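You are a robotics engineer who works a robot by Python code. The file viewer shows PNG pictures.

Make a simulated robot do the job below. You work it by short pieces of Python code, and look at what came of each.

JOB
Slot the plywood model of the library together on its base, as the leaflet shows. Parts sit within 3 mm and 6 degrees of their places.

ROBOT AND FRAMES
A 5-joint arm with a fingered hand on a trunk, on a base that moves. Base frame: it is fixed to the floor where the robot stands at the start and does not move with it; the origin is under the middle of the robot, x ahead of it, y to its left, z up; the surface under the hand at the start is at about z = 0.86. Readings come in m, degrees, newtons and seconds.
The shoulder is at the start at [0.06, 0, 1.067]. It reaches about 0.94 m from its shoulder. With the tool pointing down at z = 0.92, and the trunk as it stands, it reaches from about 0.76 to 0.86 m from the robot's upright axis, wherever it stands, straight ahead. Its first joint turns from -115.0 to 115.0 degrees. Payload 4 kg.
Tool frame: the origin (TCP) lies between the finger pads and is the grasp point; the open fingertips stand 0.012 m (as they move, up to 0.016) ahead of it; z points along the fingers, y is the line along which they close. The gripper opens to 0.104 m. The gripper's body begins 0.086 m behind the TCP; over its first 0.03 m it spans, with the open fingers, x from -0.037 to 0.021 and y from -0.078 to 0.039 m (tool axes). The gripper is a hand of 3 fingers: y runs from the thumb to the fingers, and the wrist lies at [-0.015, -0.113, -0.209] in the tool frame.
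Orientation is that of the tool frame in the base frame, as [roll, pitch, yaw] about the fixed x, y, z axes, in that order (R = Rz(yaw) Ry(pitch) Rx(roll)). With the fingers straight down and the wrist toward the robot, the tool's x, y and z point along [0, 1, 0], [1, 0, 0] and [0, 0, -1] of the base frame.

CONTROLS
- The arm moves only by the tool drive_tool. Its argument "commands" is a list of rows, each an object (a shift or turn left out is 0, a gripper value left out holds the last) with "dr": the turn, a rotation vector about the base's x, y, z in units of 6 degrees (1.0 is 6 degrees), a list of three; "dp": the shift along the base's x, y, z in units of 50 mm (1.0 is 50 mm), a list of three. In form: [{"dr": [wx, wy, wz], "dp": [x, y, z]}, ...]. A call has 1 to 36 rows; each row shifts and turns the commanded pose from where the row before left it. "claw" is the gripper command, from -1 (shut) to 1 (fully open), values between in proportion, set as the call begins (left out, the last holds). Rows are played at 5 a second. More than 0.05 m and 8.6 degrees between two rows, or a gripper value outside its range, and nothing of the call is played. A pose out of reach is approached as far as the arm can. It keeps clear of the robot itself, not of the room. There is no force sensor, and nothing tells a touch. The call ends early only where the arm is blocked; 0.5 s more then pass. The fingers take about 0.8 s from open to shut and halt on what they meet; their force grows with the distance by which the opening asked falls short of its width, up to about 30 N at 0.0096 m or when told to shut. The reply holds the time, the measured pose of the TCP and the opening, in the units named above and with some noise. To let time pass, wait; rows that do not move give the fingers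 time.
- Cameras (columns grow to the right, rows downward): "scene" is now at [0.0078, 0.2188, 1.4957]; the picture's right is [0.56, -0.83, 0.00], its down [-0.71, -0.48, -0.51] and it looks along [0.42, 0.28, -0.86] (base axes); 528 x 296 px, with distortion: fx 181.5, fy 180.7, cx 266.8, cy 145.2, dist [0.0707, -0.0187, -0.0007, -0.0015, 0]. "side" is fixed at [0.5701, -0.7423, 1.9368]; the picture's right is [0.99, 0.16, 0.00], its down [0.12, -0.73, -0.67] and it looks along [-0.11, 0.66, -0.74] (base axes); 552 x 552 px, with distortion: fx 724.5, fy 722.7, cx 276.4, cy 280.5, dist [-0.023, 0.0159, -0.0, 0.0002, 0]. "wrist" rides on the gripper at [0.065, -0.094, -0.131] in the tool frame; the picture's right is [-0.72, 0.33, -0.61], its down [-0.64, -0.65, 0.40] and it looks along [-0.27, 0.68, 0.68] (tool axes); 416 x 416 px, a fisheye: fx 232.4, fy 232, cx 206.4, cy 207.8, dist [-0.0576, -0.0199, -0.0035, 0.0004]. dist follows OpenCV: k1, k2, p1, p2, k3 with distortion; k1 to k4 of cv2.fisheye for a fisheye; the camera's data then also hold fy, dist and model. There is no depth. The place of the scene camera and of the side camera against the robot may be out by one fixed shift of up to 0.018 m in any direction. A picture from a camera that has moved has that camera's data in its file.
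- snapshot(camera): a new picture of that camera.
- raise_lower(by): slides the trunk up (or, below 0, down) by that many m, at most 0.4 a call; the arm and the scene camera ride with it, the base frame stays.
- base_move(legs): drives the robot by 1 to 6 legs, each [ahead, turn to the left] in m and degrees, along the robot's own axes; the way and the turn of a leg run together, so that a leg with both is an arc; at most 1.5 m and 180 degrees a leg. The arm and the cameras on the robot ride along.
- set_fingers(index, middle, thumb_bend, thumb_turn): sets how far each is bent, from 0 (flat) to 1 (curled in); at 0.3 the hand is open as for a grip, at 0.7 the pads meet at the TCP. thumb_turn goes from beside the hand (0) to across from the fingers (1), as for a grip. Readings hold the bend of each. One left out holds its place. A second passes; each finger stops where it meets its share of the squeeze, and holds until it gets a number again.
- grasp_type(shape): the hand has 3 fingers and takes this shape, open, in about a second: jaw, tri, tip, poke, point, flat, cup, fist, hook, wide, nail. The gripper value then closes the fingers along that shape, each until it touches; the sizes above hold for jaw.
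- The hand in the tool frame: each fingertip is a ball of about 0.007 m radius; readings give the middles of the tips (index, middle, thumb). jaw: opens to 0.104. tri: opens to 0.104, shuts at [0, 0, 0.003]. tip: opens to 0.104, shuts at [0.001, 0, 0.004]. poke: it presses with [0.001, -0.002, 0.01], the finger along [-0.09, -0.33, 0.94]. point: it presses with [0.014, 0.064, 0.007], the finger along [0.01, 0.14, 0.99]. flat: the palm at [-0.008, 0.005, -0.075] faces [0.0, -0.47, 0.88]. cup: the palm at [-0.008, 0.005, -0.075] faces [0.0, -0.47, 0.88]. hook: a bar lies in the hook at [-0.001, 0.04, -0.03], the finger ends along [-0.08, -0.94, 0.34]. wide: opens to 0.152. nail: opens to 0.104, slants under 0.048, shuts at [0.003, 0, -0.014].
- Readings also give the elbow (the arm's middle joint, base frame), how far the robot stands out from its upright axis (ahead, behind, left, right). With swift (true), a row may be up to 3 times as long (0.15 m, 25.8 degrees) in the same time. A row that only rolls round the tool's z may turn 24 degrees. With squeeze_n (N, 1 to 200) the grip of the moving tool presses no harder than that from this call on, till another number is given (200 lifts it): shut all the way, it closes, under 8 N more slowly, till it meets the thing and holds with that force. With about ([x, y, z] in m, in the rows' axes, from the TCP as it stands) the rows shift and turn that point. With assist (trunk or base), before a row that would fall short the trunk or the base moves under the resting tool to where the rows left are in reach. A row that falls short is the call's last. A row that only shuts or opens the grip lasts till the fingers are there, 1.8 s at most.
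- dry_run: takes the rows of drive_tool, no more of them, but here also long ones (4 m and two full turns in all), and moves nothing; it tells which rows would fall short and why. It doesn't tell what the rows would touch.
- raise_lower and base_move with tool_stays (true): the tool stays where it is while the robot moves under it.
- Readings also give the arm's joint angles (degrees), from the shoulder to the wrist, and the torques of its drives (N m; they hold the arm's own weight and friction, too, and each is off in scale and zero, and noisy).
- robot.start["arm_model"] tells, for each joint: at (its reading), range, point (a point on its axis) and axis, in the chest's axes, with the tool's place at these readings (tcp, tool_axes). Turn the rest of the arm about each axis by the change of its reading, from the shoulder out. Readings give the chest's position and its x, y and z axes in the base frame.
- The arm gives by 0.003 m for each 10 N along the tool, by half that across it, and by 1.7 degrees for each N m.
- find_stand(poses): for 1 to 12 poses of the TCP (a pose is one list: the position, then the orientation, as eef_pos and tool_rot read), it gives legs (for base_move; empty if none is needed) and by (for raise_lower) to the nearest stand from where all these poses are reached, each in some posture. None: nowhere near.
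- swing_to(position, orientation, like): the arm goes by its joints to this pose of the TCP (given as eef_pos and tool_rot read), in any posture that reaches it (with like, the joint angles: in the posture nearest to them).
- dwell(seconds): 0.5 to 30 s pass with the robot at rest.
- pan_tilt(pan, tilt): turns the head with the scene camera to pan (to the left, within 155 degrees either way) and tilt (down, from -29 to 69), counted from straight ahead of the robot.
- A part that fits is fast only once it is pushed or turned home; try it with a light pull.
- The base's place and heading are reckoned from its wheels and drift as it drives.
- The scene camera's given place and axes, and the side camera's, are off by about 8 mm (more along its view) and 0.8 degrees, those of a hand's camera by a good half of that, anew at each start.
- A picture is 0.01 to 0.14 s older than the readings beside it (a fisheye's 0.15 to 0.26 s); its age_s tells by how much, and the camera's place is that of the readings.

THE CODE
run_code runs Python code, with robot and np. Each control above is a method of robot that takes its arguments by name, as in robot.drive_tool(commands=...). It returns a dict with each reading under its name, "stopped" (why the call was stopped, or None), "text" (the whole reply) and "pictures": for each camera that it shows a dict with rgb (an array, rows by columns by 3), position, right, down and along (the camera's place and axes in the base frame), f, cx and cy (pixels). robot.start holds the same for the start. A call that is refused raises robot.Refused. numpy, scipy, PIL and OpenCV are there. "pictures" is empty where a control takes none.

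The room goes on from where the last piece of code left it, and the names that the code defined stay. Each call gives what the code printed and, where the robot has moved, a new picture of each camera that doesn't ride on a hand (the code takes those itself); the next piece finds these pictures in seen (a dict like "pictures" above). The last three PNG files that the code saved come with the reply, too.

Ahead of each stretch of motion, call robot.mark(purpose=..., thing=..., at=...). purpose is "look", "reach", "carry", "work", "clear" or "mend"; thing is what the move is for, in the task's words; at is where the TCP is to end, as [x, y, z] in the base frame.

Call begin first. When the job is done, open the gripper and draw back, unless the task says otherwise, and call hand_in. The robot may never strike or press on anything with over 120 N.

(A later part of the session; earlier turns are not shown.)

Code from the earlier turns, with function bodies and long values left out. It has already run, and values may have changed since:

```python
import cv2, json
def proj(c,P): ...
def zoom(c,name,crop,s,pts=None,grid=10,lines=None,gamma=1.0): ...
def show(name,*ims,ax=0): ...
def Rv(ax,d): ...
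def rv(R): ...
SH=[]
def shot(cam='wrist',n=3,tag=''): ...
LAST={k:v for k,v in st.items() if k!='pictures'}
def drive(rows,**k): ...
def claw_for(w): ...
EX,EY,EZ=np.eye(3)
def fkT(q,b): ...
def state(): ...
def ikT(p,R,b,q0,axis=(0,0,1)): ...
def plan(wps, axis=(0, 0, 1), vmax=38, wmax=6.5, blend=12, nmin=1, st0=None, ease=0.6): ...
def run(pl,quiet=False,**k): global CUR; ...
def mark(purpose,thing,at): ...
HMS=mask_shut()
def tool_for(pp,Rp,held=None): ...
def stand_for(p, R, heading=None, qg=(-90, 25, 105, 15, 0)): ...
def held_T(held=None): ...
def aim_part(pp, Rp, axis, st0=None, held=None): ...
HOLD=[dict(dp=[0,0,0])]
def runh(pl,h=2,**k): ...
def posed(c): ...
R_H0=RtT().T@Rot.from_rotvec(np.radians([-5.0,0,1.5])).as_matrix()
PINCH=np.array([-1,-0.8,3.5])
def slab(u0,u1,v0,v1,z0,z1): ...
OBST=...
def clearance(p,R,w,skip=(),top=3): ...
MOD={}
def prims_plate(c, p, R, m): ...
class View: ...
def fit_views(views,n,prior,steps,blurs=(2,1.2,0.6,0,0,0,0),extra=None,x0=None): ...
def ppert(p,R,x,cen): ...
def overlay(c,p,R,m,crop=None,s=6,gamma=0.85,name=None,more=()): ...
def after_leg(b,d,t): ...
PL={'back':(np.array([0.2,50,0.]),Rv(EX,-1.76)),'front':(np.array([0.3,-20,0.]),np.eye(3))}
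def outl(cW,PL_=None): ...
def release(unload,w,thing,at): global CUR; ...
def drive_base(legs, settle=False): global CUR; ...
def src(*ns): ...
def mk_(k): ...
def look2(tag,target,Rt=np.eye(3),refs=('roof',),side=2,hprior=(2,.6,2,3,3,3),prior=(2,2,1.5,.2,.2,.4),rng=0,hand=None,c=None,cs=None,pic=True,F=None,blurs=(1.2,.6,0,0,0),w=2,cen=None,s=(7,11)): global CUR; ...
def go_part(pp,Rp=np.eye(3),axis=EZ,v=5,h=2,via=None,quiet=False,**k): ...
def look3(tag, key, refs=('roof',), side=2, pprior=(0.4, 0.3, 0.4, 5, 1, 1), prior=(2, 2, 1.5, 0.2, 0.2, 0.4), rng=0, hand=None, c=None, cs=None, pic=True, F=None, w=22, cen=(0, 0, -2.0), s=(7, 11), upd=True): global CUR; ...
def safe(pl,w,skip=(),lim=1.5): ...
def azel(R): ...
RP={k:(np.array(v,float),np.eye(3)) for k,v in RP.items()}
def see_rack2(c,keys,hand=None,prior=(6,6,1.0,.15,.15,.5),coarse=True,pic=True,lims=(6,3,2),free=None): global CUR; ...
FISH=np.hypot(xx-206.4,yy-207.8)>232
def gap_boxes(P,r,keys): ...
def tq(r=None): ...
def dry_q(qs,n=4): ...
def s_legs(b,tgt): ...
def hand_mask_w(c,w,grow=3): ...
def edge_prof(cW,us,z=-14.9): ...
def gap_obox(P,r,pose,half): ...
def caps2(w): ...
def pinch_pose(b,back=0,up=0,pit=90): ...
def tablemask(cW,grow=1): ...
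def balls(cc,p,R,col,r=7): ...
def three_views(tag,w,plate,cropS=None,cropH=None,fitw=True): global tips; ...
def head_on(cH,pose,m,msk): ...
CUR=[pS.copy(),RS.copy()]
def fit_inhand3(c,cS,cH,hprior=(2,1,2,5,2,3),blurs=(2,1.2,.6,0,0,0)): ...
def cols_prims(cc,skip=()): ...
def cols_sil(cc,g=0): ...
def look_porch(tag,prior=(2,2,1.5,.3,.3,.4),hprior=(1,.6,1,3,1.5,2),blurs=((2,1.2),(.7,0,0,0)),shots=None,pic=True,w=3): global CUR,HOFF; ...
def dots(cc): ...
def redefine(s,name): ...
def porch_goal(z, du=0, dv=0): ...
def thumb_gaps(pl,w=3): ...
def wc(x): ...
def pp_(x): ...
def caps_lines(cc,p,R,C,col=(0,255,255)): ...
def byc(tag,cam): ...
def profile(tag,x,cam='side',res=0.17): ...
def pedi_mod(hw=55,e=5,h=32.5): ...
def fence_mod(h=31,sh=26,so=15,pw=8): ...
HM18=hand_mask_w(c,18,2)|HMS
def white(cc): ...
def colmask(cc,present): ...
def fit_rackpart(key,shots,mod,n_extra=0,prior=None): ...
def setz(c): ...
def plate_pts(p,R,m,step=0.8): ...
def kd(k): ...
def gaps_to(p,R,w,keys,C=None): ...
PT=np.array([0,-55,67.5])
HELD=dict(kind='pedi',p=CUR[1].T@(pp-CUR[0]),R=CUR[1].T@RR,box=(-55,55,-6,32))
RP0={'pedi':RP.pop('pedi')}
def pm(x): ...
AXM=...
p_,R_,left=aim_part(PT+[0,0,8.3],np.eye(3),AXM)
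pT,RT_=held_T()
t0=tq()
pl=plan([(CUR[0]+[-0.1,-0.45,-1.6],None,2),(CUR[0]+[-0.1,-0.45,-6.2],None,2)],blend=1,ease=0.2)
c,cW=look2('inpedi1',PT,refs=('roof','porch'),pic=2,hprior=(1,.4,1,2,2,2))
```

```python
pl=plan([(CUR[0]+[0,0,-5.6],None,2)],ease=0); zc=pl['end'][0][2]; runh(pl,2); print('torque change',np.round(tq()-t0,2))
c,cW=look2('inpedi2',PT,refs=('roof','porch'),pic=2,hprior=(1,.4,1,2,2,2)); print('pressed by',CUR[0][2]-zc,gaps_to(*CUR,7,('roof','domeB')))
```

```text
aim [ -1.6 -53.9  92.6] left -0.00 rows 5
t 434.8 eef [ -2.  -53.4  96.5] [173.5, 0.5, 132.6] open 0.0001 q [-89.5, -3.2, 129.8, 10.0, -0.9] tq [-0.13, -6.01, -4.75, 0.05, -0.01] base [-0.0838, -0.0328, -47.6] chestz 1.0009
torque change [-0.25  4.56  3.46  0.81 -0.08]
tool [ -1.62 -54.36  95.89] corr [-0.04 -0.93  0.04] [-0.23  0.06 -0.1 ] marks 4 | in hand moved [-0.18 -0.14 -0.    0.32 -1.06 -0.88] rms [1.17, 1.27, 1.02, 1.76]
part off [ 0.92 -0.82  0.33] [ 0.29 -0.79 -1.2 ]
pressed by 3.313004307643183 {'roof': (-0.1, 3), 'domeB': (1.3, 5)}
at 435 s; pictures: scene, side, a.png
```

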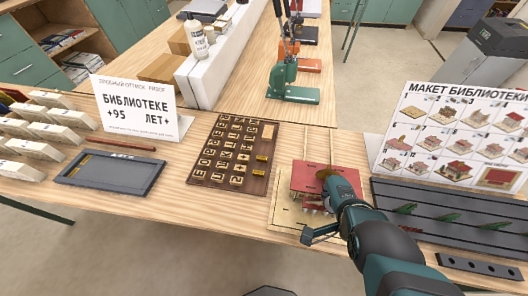

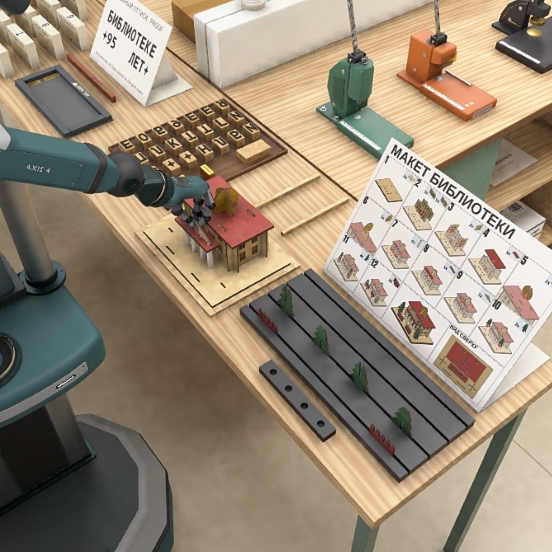

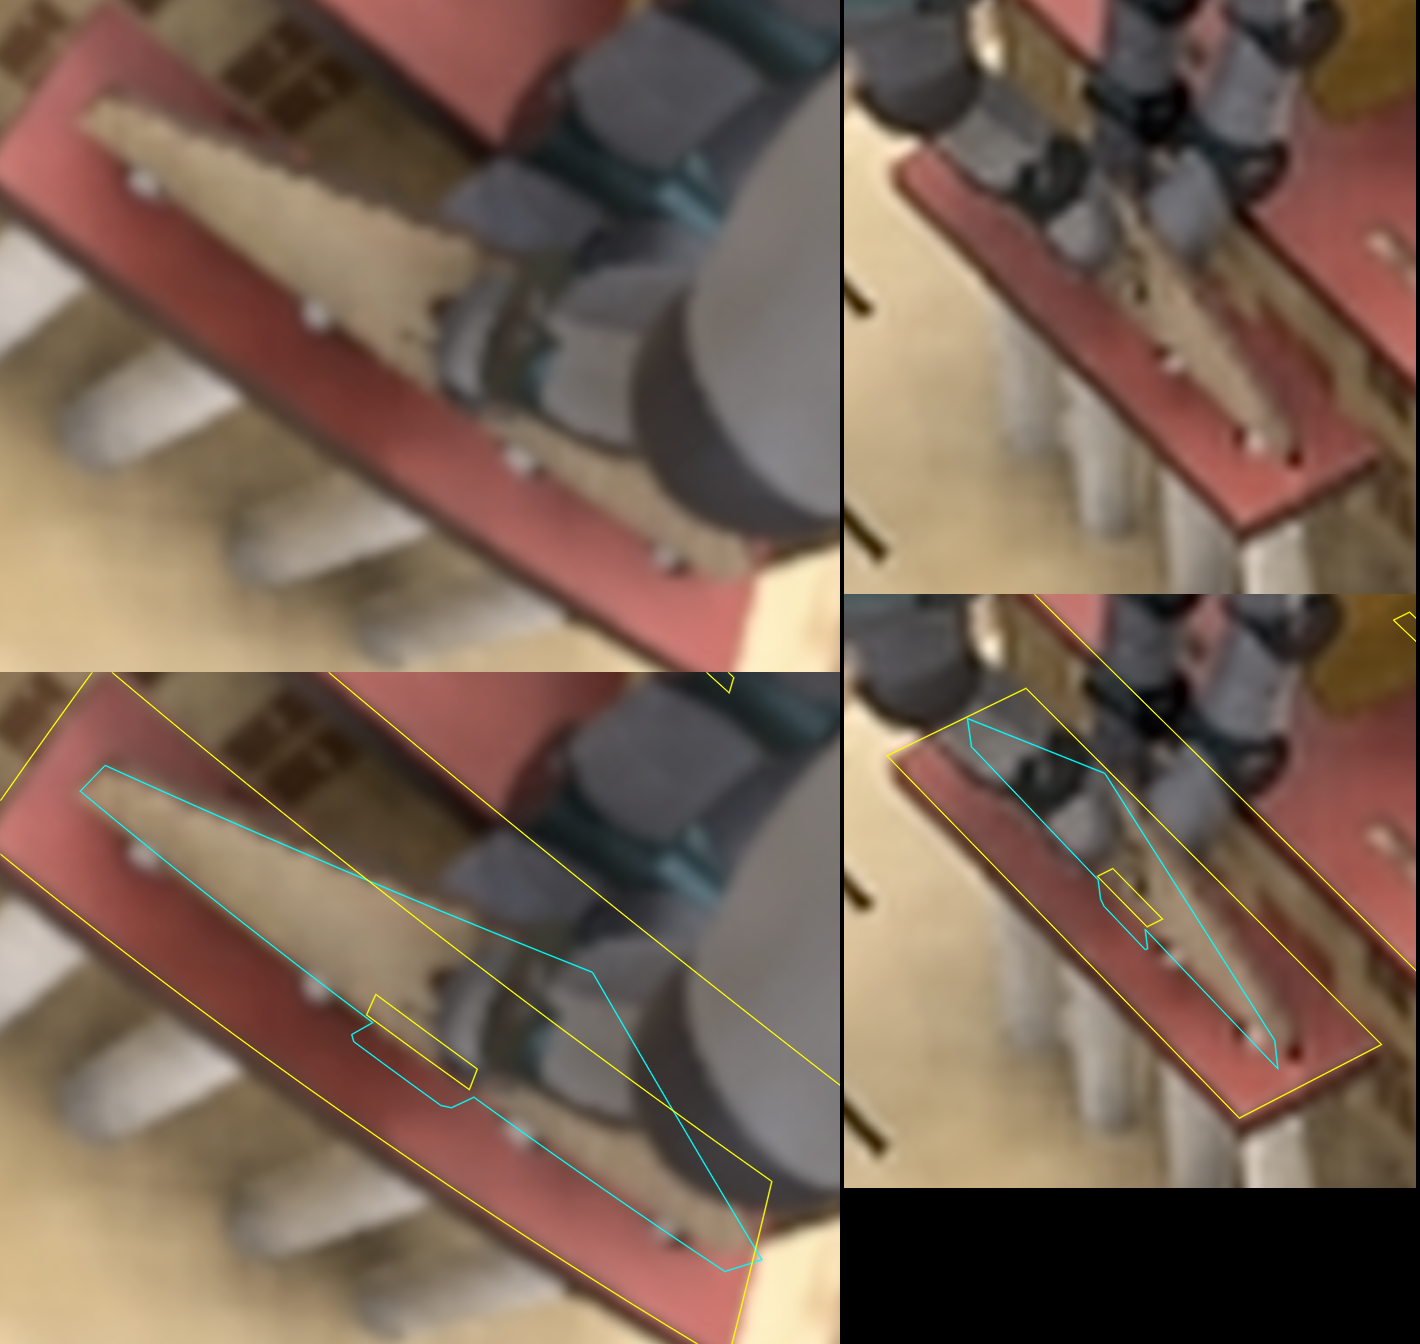

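```python
release(3.2,7,'pediment',CUR[0]+[0,-4,30]); HELD=None; PL['pedi']=(PT.copy(),np.eye(3)); OBST['ppedi']=slab(-52,52,-56.5,-53.5,67,99.5)
pl=plan([(CUR[0]+[0,0,8],None,5),(CUR[0]+[0,-0.5,21],None,10),(CUR[0]+[0,-5,31],None,12)],blend=4,ease=0.3); runh(pl,1)
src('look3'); 
TR={'R':np.array([97.8,-63,0.]),'L':np.array([-97.8,-63,0.])}
KEYS=('roof','porch','pedi','sideL','sideR','front','domeA','domeB')
def grip_at(xg,zg,th):
    # the thumb's pad (tool z = 7.5) at (xg,zg) of the part
    R=R_H0@Rv(EY,th+1e-9); return dict(R=R,p=np.array([0,-1.2,7.5])-R@[xg,0,zg])
for side,xg,th in(('R',4,-20),('R',4,-23),('L',-7,25),('L',-7,28)):
    G=grip_at(xg,24,th); print(side,th,'azimuth',np.round(azel(tool_for(TR[side],np.eye(3),G)[1]),1),'tips',np.round((np.array([[6,5,8],[-11,5,8],[1,-7,7.5]])-G['p'])@G['R'],1)[:,[0,2]].tolist())
    for dz,w in((11,-2),(0,-2),(0,14)): p,R=tool_for(TR[side]+[0,0,dz],np.eye(3),G); o=gaps_to(p,R,w,KEYS); print('  ',dz,w,sorted([(v[0],k,v[1]) for k,v in o.items()])[:3])
```

```text
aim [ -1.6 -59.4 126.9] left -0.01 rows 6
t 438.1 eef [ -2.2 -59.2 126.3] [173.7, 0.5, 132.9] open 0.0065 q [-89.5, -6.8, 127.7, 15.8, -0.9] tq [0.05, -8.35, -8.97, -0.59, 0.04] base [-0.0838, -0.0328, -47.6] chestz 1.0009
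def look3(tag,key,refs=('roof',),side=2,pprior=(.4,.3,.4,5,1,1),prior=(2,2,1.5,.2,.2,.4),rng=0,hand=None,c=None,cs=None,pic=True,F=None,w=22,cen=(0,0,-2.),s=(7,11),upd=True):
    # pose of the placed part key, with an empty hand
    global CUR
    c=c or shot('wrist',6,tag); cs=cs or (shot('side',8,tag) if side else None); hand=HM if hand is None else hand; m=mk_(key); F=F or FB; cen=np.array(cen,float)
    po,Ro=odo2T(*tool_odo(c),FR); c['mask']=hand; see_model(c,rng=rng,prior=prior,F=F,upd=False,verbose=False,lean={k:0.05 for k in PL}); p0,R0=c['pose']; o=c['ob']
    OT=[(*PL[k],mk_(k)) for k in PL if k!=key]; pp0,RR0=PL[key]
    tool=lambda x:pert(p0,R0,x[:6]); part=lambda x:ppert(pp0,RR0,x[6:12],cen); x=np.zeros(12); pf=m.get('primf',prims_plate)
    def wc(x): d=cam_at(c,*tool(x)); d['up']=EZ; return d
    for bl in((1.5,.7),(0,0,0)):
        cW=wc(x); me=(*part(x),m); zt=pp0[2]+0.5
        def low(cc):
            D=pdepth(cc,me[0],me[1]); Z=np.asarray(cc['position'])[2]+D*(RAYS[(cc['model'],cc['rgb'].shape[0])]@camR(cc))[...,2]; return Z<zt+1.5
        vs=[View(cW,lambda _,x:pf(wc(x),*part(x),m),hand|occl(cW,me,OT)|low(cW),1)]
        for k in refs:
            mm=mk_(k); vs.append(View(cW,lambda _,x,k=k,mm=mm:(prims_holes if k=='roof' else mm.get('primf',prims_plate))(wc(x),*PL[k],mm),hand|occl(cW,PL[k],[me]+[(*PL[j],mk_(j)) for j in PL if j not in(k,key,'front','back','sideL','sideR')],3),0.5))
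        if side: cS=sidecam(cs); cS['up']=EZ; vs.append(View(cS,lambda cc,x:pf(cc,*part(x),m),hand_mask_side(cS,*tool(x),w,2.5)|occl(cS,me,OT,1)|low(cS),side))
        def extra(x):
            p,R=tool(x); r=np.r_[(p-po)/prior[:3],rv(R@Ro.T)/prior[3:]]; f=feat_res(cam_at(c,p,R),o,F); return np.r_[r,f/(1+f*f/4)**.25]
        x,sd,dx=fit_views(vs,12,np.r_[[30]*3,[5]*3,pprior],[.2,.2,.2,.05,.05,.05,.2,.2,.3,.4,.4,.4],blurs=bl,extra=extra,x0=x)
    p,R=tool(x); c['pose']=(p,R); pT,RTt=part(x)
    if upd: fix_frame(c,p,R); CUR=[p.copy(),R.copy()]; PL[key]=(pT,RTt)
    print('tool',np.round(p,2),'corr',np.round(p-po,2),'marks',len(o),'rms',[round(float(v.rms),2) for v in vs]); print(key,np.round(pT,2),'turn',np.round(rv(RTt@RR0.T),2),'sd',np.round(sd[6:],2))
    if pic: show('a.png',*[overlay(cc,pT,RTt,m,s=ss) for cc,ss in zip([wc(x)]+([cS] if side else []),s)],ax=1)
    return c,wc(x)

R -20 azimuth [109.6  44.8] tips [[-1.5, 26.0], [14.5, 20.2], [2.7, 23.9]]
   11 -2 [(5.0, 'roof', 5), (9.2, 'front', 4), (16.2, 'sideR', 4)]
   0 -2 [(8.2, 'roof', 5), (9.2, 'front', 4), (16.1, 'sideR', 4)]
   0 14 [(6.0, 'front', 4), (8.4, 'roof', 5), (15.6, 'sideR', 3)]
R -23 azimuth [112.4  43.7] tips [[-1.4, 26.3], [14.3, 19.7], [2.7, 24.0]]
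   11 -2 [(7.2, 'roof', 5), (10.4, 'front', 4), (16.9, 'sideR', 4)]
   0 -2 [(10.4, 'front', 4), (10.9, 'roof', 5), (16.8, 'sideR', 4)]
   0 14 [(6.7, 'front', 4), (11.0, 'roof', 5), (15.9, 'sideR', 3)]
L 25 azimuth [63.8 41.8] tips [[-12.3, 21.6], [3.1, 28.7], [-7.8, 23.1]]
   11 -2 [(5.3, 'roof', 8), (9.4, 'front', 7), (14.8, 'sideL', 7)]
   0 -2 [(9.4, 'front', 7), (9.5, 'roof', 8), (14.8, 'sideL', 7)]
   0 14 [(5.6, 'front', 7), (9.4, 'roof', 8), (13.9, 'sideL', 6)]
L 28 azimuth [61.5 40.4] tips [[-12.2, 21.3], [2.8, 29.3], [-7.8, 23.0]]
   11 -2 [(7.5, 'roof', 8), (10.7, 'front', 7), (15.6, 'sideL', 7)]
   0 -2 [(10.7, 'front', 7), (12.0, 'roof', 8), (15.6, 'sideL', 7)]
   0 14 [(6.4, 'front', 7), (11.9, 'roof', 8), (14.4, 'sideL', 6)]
at 438 s; pictures: scene, side
```

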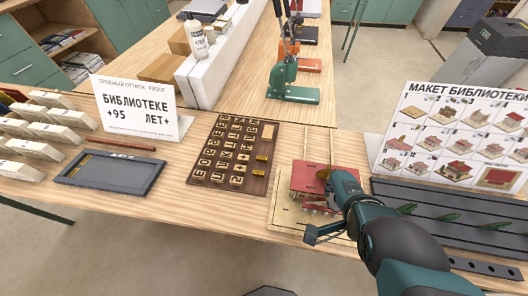

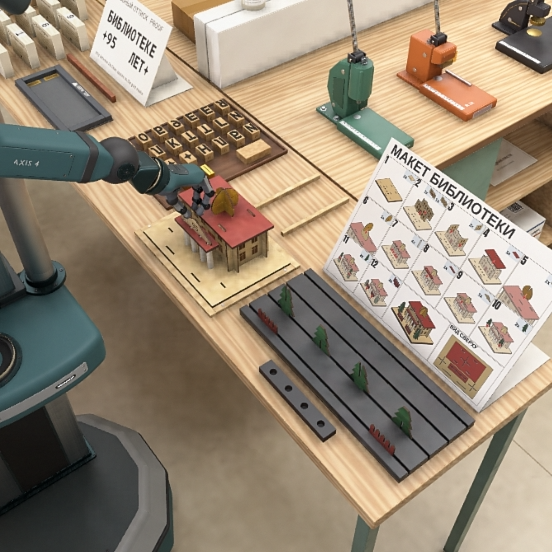

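```python
c,cW=look3('pedidone','pedi',refs=('roof','porch'),hand=hand_mask_w(SH[-2] if SH[-2]['cam']=='wrist' else SH[-1],7,2)|HMS,w=7,pprior=(.6,.5,.6,5,1,1.5),upd=False)
def stand_at(p,R,vb,hd,z):
    # base place on the line v = vb with this heading from which the pose is reached exactly
    a=R@np.array([0,0.6018,0.7987]); a[2]=0; a/=np.linalg.norm(a); w=np.asarray(p)+R@[-15.1,-113.5,-209.3]; vs=vb+60*np.sin(np.radians(hd)); t=(w[1]-vs)/a[1]
    return np.array([w[0]-t*a[0]-60*np.cos(np.radians(hd)),vb,hd,z])
def q_at(p,R,b):
    az=azel(R)[0]; best=None
    for q7 in(0,50,-50):
        o=ikT(p,R,b,np.array([-((az-b[2]+180)%360-180),15,125,-10,q7]))
        if best is None or abs(o[1])+o[2]<abs(best[1])+best[2]: best=o
    return np.round(best[0],1),round(float(best[1]),2)
GR=grip_at(3.5,24,-22); GL=grip_at(-6,24,27); q,b=state()
pg,Rg=tool_for(*RP['treeA1'],held=GR); S4=stand_at(pg,Rg,-498,15,b[3]); print(np.round(S4,1),q_at(pg,Rg,S4),clearance(pg,Rg,18,skip=('treeA1',)))
legs=s_legs(b,S4); print(np.round(legs,3)); gs=[]
for i,(d_,t_) in enumerate(legs):
    b1=b if i==0 else after_leg(b,legs[0][0]*1000,legs[0][1])
    for k in np.linspace(0,1,9): p_,R_=fkT(q,after_leg(b1,d_*1000*k,t_*k)); gs.append(min(min(v[0] for v in gaps_to(p_,R_,7,KEYS).values()),clearance(p_,R_,7,skip=('domeA','domeB','ppedi'),top=1)[0][0]))
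print(gs); print(dry_q([q_at(pg,Rg,S4)[0]])[:30])
```

```text
tool [ -1.45 -58.02 124.99] corr [ 0.53  1.38 -2.3 ] marks 4 rms [0.93, 1.24, 0.96, 1.01]
pedi [  0.76 -54.91  67.42] turn [ 0.35 -0.63  0.62] sd [0.24 0.17 0.24 0.35 0.3  0.22]
[ 395.7 -498.    15.   131.4] (array([-96.2,  12.4, 126. ,  -2.5,  32.4]), -0.01) [(6.3, 'rack', 6), (13.5, 'fence1', 1), (26.6, 'table', 6)]
[[ 0.226 -2.478]
 [ 0.226 17.951]]
[15.1, 21.6, 27.5, 27.9, 33.7, 55.2, 61.6, 57.0, 57.5, 57.5, 57.2, 58.1, 60.4, 63.7, 60.1, 56.1, 53.4, 51.8]
every row is in reach
fingerti
at 438 s; pictures: scene, side, a.png
```

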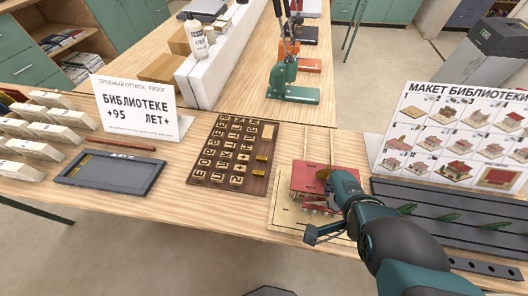

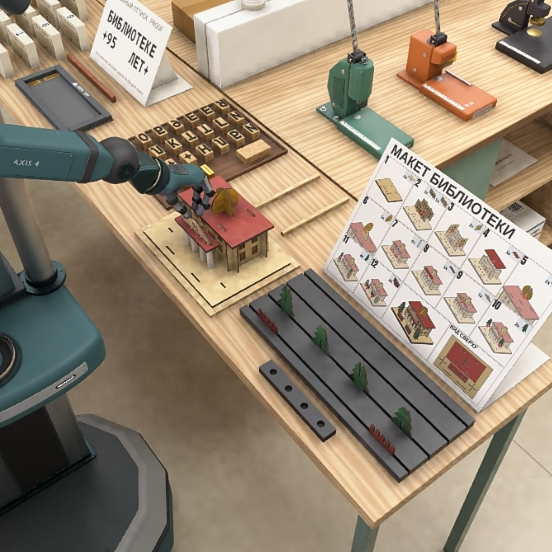

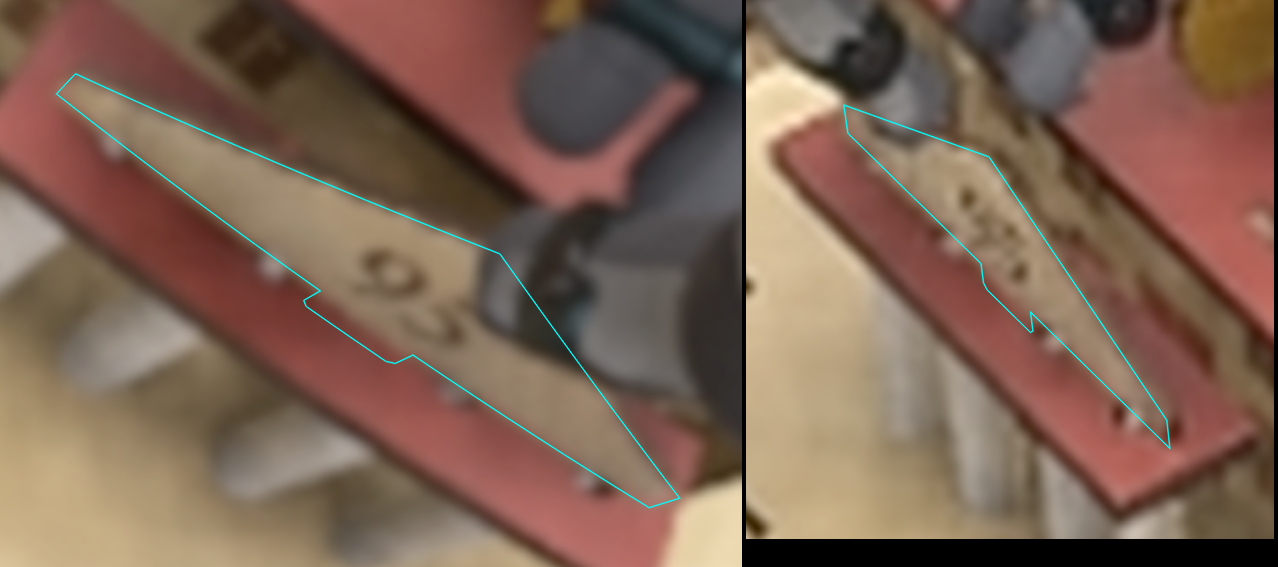

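```python
def hover_rack(key,G,up,w,tag,keys,via=None,Rp=np.eye(3),prior=(7,7,2,.15,.15,.8),hand=None):
    q,b=state(); pg,Rg=tool_for(RP[key][0],Rp,G); q0=q_at(pg,Rg,b)[0]
    ph,Rh,left=aim_part(RP[key][0]+[0,0,up],Rp,EZ,held=G,st0=(q0,b)); wps=(via(ph,Rh) if via else [])+[(ph,Rh,30)]
    pl=safe(plan(wps,blend=30,ease=0.5),w,lim=4); print('left',round(left,2),np.round(np.min(pl['qs'],0)),np.round(np.max(pl['qs'],0))); runh(pl,2,claw=claw_for(w/1000))
    c=shot('wrist',6,tag); hand=HM18 if hand is None else hand; cW=see_rack2(c,keys,hand=hand,prior=prior); setz(c); return c,cW
mark('reach','tree A',pg); drive_base(legs)
c,cW=hover_rack('treeA1',GR,68,18,'overtreeA1',['treeA1','fence1'])
show('b.png',zoom(cW,None,(40,100,340,400),3,grid=20,gamma=.7,lines=[np.vstack([u,u[:1]]) for k in RP for l,u in prims_plate(cW,*RP[k],mk_(k)) if l==1]))
```

```text
by legs [325.2 -44.8 126.9] by wheels [333.2 -46.6 127.9] heading diff -0.38
clear [(14.2, 'treeA1', 6), (19.4, 'treeA1', 6)] left -0.00 rows 6
left -0.09 [-97.  -5. 123.   6.   3.] [-91.   5. 127.  15.  32.]
aim [236.2  -9.3  98.2] left -0.00 rows 8
t 443.7 eef [235.8  -9.6  98.7] [175.6, -21.9, 131.4] open 0.0178 q [-96.6, 4.8, 123.1, 6.1, 31.2] tq [-0.03, -13.24, -8.17, -0.7, 0.05] base [0.2364, -0.357, -32.3] chestz 1.001
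seen [233.   -7.4  98.1] turn [ 4.47 21.79 -1.82] corr [-2.9   2.17  0.03 -0.08 -0.04  0.51] sd [0.3 0.3 0.6] [('g0', 62), ('g1', 40), ('g2', 26), ('g3', 10), ('B', 10), ('L0', 9), ('L1', 8), ('L2', 7)] []
tool [232.93  -7.18  97.62] corr [-3.01  2.37 -0.45] [-0.04 -0.04  0.47] sd [0.16 0.19 0.32] [0.68, 0.7]
at 444 s; pictures: scene, side, a.png, b.png
```

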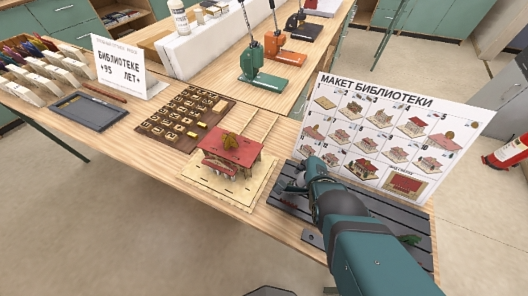

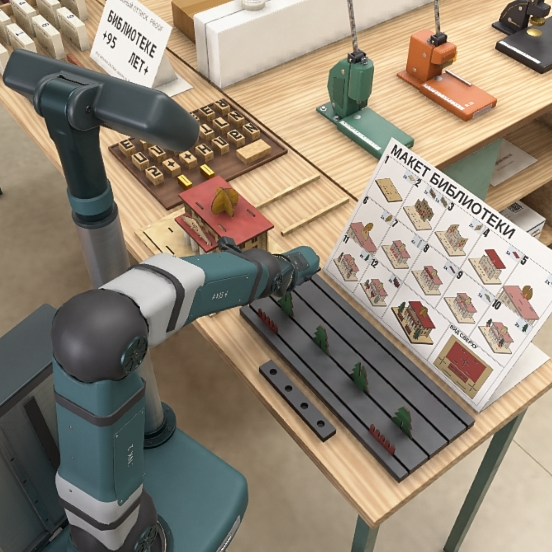

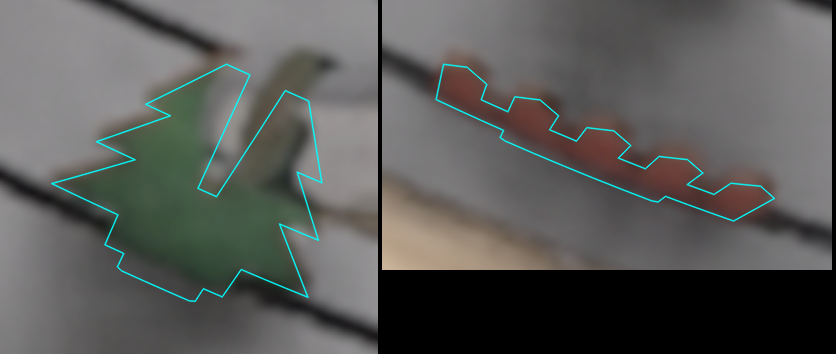

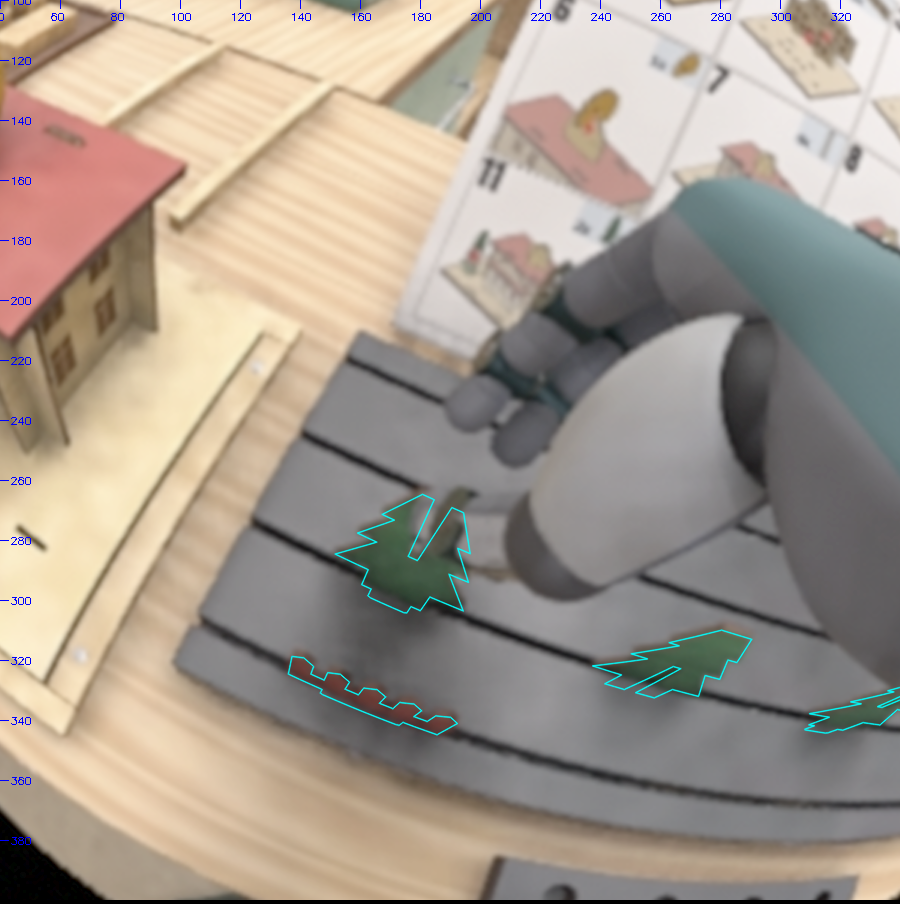

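```python
TIPS=np.array([[6,5,8],[-11,5,8],[1,-7,7.5]])
def down_rack(key,G,w,tag,keys,Rp=np.eye(3),top=52,hand=None,lim=2):
    pg,Rg,left=aim_part(RP[key][0],Rp,EZ,held=G); pl=safe(plan([(pg+[0,0,top],Rg,14),(pg+[0,0,14],Rg,20),(pg,Rg,9)],blend=6,ease=0.3),w,lim=lim); print('left',round(left,2)); mark('reach',key[:-1],pg); runh(pl,2)
    c=shot('wrist',6,tag); cW=see_rack2(c,keys,hand=HM18 if hand is None else hand,prior=(2,2,1.5,.15,.15,.4),coarse=False,lims=(3,2)); setz(c); pp,RR=RP[key]
    print('tips on the part',np.round((CUR[0]+(np.array(LAST['fingertips'])*1000+[0,0,4])@CUR[1].T-pp)@RR,1).tolist(),'off',np.round(CUR[0]-pg,2)); return c
def take(key,G,thing,at,lift,Rp=np.eye(3),**k):
    global HELD
    pg,Rg,left=aim_part(RP[key][0],Rp,EZ,held=G)
    if np.linalg.norm(pg-CUR[0])>0.5: run(plan([(pg,Rg,3)],ease=0),quiet=True)
    drive(HOLD*1,claw=-1,**k); print(LAST['opening'],LAST['fingertips']); pp,RR=RP[key]; Q=np.array(mk_(key)['poly'])
    HELD=dict(kind=key.rstrip('12'),p=CUR[1].T@(pp-CUR[0]),R=CUR[1].T@RR,box=(Q[:,0].min(),Q[:,0].max(),Q[:,1].min(),Q[:,1].max())); RP0[key]=RP.pop(key)
    for k_ in [k_ for k_ in OBST if k_.rstrip('_')==key]: OBST.pop(k_)
    mark('carry',thing,at); runh(plan([(CUR[0]+[0,0,16],None,7)]+[(CUR[0]+np.array(l,float),None,20) for l in lift],ease=0.3,blend=8),2); print(LAST['opening'],LAST['fingertips'])
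c=down_rack('treeA1',GR,18,'pregripA1',['treeA1','fence1'])
```

```text
clear [(6.5, 'treeA1', 0), (6.5, 'treeA1', 0)] left 0.00 rows 6
left 0.15
aim [236.2  -9.3  30.2] left 0.00 rows 8
t 445.7 eef [235.8  -9.1  29.2] [175.6, -21.9, 130.9] open 0.0178 q [-96.3, 11.8, 127.6, -5.4, 31.4] tq [0.02, -14.12, -7.2, -0.68, 0.04] base [0.2364, -0.3569, -32.3] chestz 1.001
seen [236.3  -9.1  30.6] turn [ 4.52 21.87 -2.25] corr [ 0.43 -0.01  0.98 -0.11 -0.01  0.02] sd [0.2 0.3 0.6] [('g0', 47), ('g1', 17), ('g2', 13), ('g3', 16), ('B', 3), ('L0', 11), ('L1', 9), ('L2', 7)] []
tool [236.41  -8.85  30.43] corr [0.51 0.27 0.77] [-0.19  0.06 -0.01] sd [0.07 0.14 0.24] [0.48, 0.9]
tips on the part [[-1.2, 17.2, 27.0], [14.1, 17.2, 20.9], [3.3, -16.0, 22.8]] off [0.2  0.44 0.25]
at 446 s; pictures: scene, side, a.png
```

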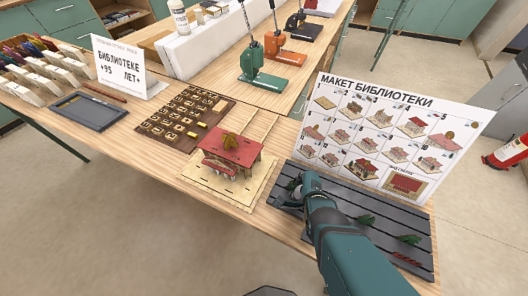

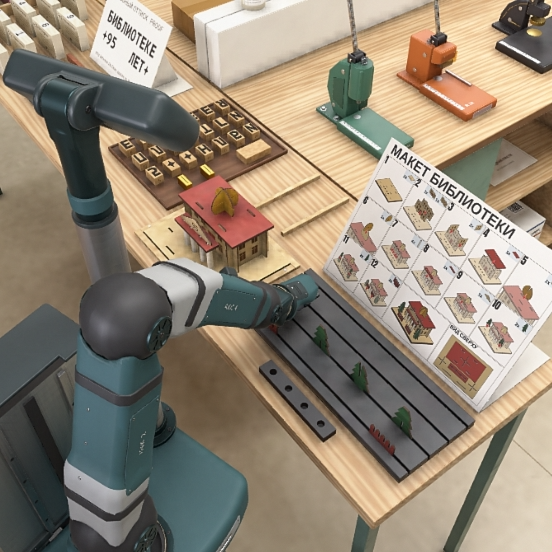

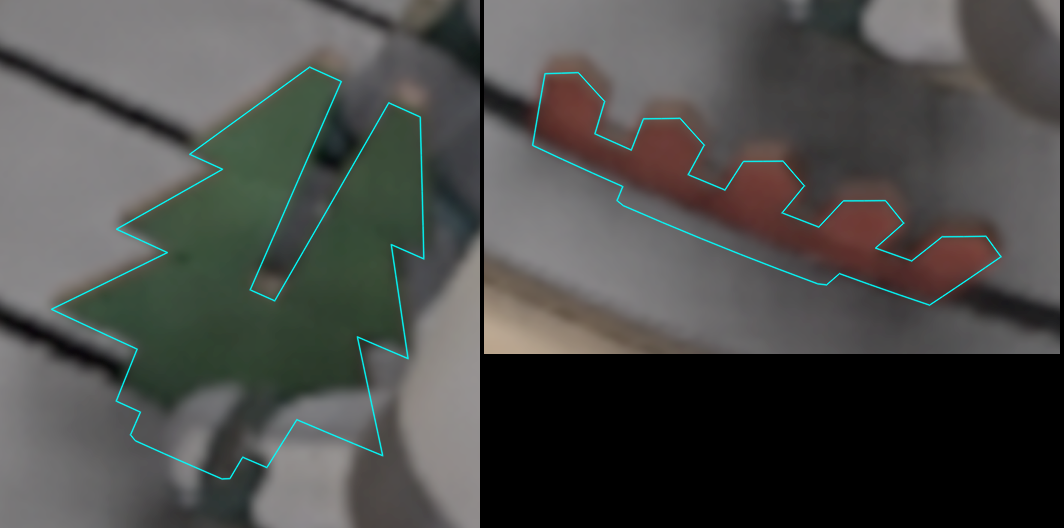

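```python
take('treeA1',GR,'tree A',tool_for(TR['R'],np.eye(3),GR)[0],[(0,0,44),(8,-22,49)])
def inhand_views(tag,w=-2,side=True):
    c=shot('wrist',6,tag); c['pose']=tuple(CUR); m=MOD[HELD['kind']]; cW=posed(c); cW['up']=EZ; pT,RT_=held_T(); cen=HELD['R'].T@(PINCH+[0,0,4]-HELD['p'])
    # only what stands in front of the plate is masked
    msk=HTH|FISH; vs=[View(cW,lambda cc,x:prims_plate(cc,*ppert(pT,RT_,x,cen),m),msk,1)]
    x,sd,dx=fit_views(vs,6,[2,.4,2,4,4,4],[.2,.2,.3,.4,.4,.4],blurs=(2,1.2,.6,0,0,0)); pp,RR=ppert(pT,RT_,x,cen); HELD.update(p=CUR[1].T@(pp-CUR[0]),R=CUR[1].T@RR)
    print('moved',np.round(x,2),'sd',np.round(sd,2),'turn in the room',np.round(rv(RR),1),'rms %.2f'%vs[0].rms,'tips',np.round((TIPS-HELD['p'])@HELD['R'],1).tolist()); show('a.png',overlay(cW,pp,RR,m,s=8),zoom(cW,None,(140,180,290,310),5,grid=10,gamma=.7),ax=1); return c
HTH=HMS.copy(); c=inhand_views('liftA1')
show('b.png',zoom((HMS[...,None]*np.array([120,0,0])+c['rgb']*0.6).clip(0,255).astype(np.uint8),None,(140,150,320,320),4,grid=10))
```

```text
0.0 [[0.0067, 0.0041, 0.0038], [-0.0103, 0.0051, 0.0041], [-0.0003, -0.0067, 0.0036]]
aim [244.2 -31.3  79.2] left 0.08 rows 8
t 449.4 eef [244.4 -32.6  78.6] [175.2, -22.2, 131.2] open 0.0 q [-96.5, 2.6, 129.9, 1.1, 31.5] tq [0.09, -11.37, -8.04, -0.66, 0.07] base [0.2364, -0.3569, -32.3] chestz 1.001
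0.0 [[0.0058, 0.0034, 0.0044], [-0.0079, 0.0049, 0.0033], [0.0002, -0.0072, 0.0021]]
moved [-0.16  0.2  -0.16  0.98 -0.76  4.28] sd [0.09 0.32 0.41 0.19 0.15 0.47] turn in the room [-1.  -0.8  3.5] rms 0.58 tips [[-1.3, 5.7, 26.6], [14.3, 4.5, 20.0], [2.1, -6.5, 24.1]]
at 449 s; pictures: scene, side, a.png, b.png
```

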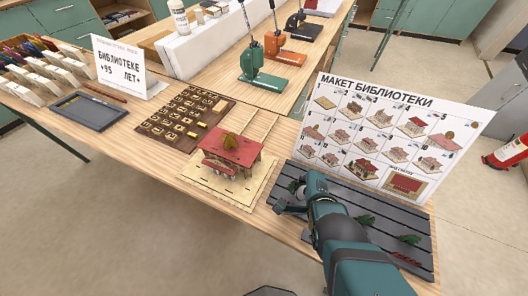

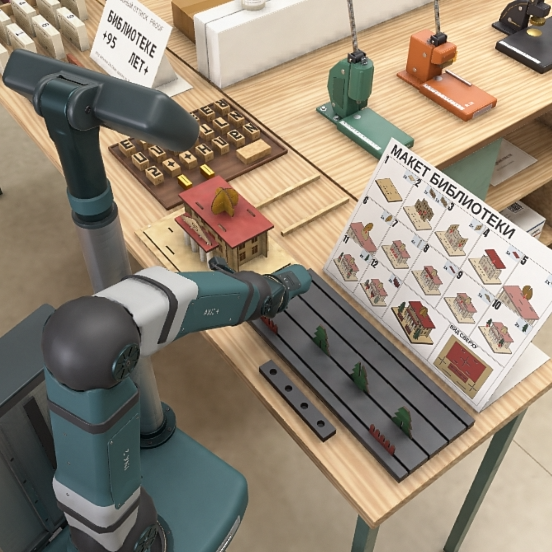

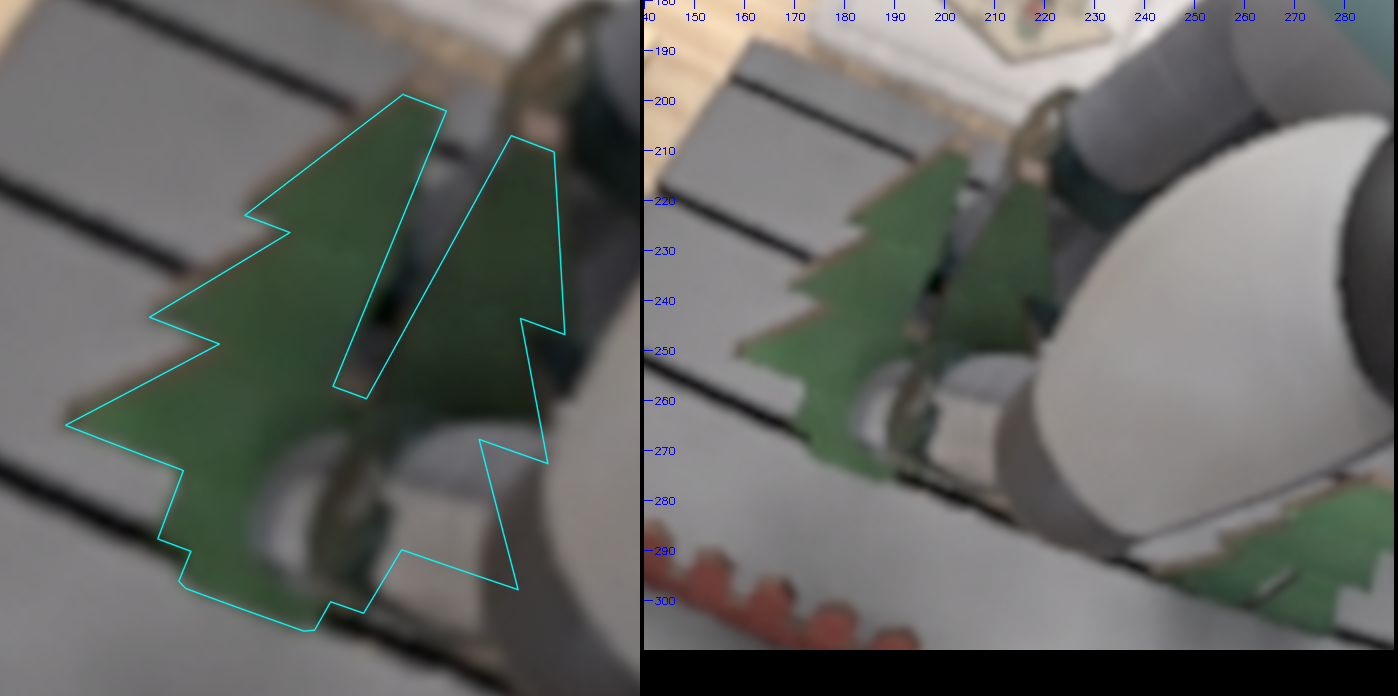

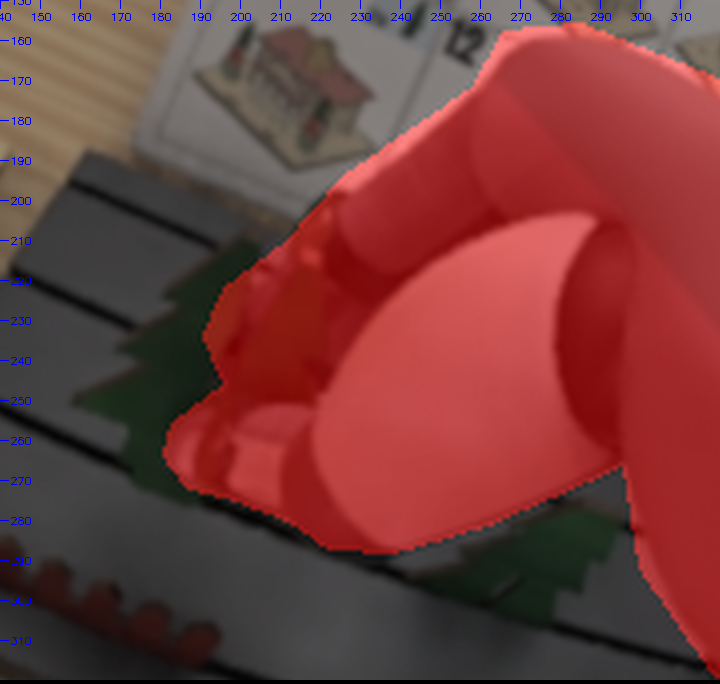

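```python
a=np.zeros(HMS.shape,np.uint8); cv2.fillPoly(a,[np.array([(179,262),(183,253),(191,248),(203,248),(217,247),(221,235),(234,218),(254,205),(258,170),(268,155),(300,152),(415,190),(415,415),(350,415),(296,272),(236,291),(219,288),(204,281),(190,276),(182,270)],np.int32)],1); HTH=a>0
c=inhand_views('liftA1b')
pg,Rg=tool_for(TR['R']+[0,0,12],np.eye(3)); d,q1,left,b1=stand_for(pg,Rg); print(round(d),np.round(q1,1),round(left,2),np.round(b1,1),np.round(pg,1)); q,b=state()
p_,R_=fkT(q,b1); print('arrives',np.round(p_,1),'part',np.round(p_+R_@HELD['p'],1),gaps_to(p_,R_,-2,KEYS))
```

```text
moved [ 0.32  0.18 -0.19  0.01 -0.02  0.34] sd [0.08 0.25 0.34 0.18 0.15 0.28] turn in the room [-1.  -0.8  3.8] rms 0.62 tips [[-1.6, 5.6, 26.8], [14.0, 4.3, 20.1], [1.7, -6.7, 24.2]]
-172 [-93.1   7.2 132.7  -7.   32.1] -0.01 [ 232.  -538.6   15.3  134.6] [104.1 -63.8  43.3]
arrives [ 77.9 -76.7  79.2] part [ 72.  -76.8  47.8] {'roof': (5.4, 7), 'porch': (6.1, 3), 'pedi': (13.5, 3), 'sideL': (139.6, 3), 'sideR': (10.3, 4), 'front': (19.9, 7), 'domeA': (65.0, 5), 'domeB': (74.1, 4)}
at 449 s; pictures: a.png
```

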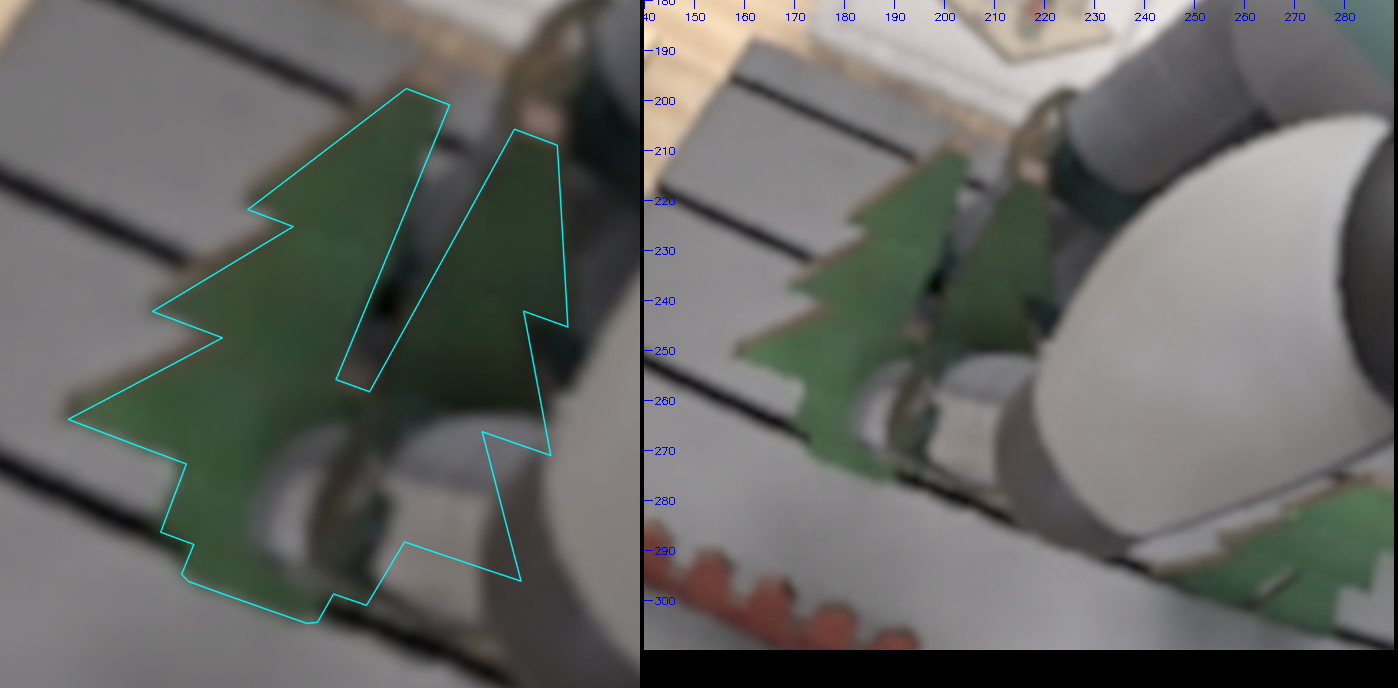

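```python
def held_pts(step=2.5): return plate_pts(HELD['p'],HELD['R'],MOD[HELD['kind']],step)
def all_gaps(p,R,w,Ph=None,skip=()):
    o=gaps_to(p,R,w,[k for k in KEYS if k not in skip]); g=[(v[0],k,v[1]) for k,v in o.items()]+clearance(p,R,w,skip=('roof','domeA','domeB','ppedi','porch','sideL','sideR','front','back')+tuple(skip),top=1); out=[min(g)]
    if Ph is not None:
        P=p+Ph@R.T; g=[(round(float(kd(k).query(P)[0].min()),1),k) for k in KEYS if k not in skip]+[(round(gap_boxes(P,np.zeros(len(P)),[k])[0],1),k) for k in OBST if k not in('roof','domeA','domeB','ppedi','porch','sideL','sideR','front','back')+tuple(skip)]; out.append(min(g))
    return out
def path_gaps(poses,w,held=True,skip=()):
    Ph=held_pts() if held else None; G=[all_gaps(p,R,w,Ph,skip) for p,R in poses]; return [min(g[i] for g in G) for i in range(len(G[0]))]
def drive_poses(q,b,legs,n=9):
    o=[]
    for d_,t_ in legs: o+=[fkT(q,after_leg(b,d_*1000*k,t_*k)) for k in np.linspace(0,1,n)]; b=after_leg(b,d_*1000,t_)
    return o
ph,Rh,_=aim_part(TR['R']+[6,-14,47],np.eye(3),EZ,st0=(q1,b1)); qh=ikT(ph,Rh,b1,q1)[0]; pl=plan([fkT(qh,b)+(20,)],ease=0.4); legs=[[d/1000,0]]
g1=path_gaps(pl['poses'],-2); g2=path_gaps(drive_poses(qh,b,legs),-2); print(g1,g2); assert min(g1[0][0],g1[1][0],g2[0][0],g2[1][0])>6
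mark('carry','tree A',pg); run(pl,quiet=True); drive_base(legs,settle=True)
c,cW=look2('hoverA1',TR['R'],refs=('roof','porch'),rng=8,prior=(6,6,1.5,.2,.2,.7),pic=2,blurs=(2,1.2,.6,0,0),hand=HMS,side=0)
show('b.png',zoom(cW,None,(40,100,340,400),3,grid=20,gamma=.8,lines=outl(cW,{k:PL[k] for k in('roof','porch','sideR')})+[proj(cW,TR['R']+np.array([[-8,-1.6,0],[8,-1.6,0],[8,1.6,0],[-8,1.6,0],[-8,-1.6,0]]))]))
```

```text
[(28.2, 'treeB1', 7), (21.4, 'fence1')] [(14.9, 'roof', 4), (8.5, 'fence1')]
by legs [110.2 -77.9  78.3] by wheels [110.6 -77.7  79.4] heading diff -0.44
tool [111.68 -77.13  78.79] corr [ 0.81  0.47 -0.06] [-0.64  0.1  -0.14] marks 3 | in hand moved [-1.41  0.11  0.42 -3.16  0.41 -8.16] rms [0.89, 0.92, 1.03]
part off [  5.94 -14.13  47.9 ] [-3.72  0.62 -8.65]
at 453 s; pictures: scene, side, a.png, b.png
```

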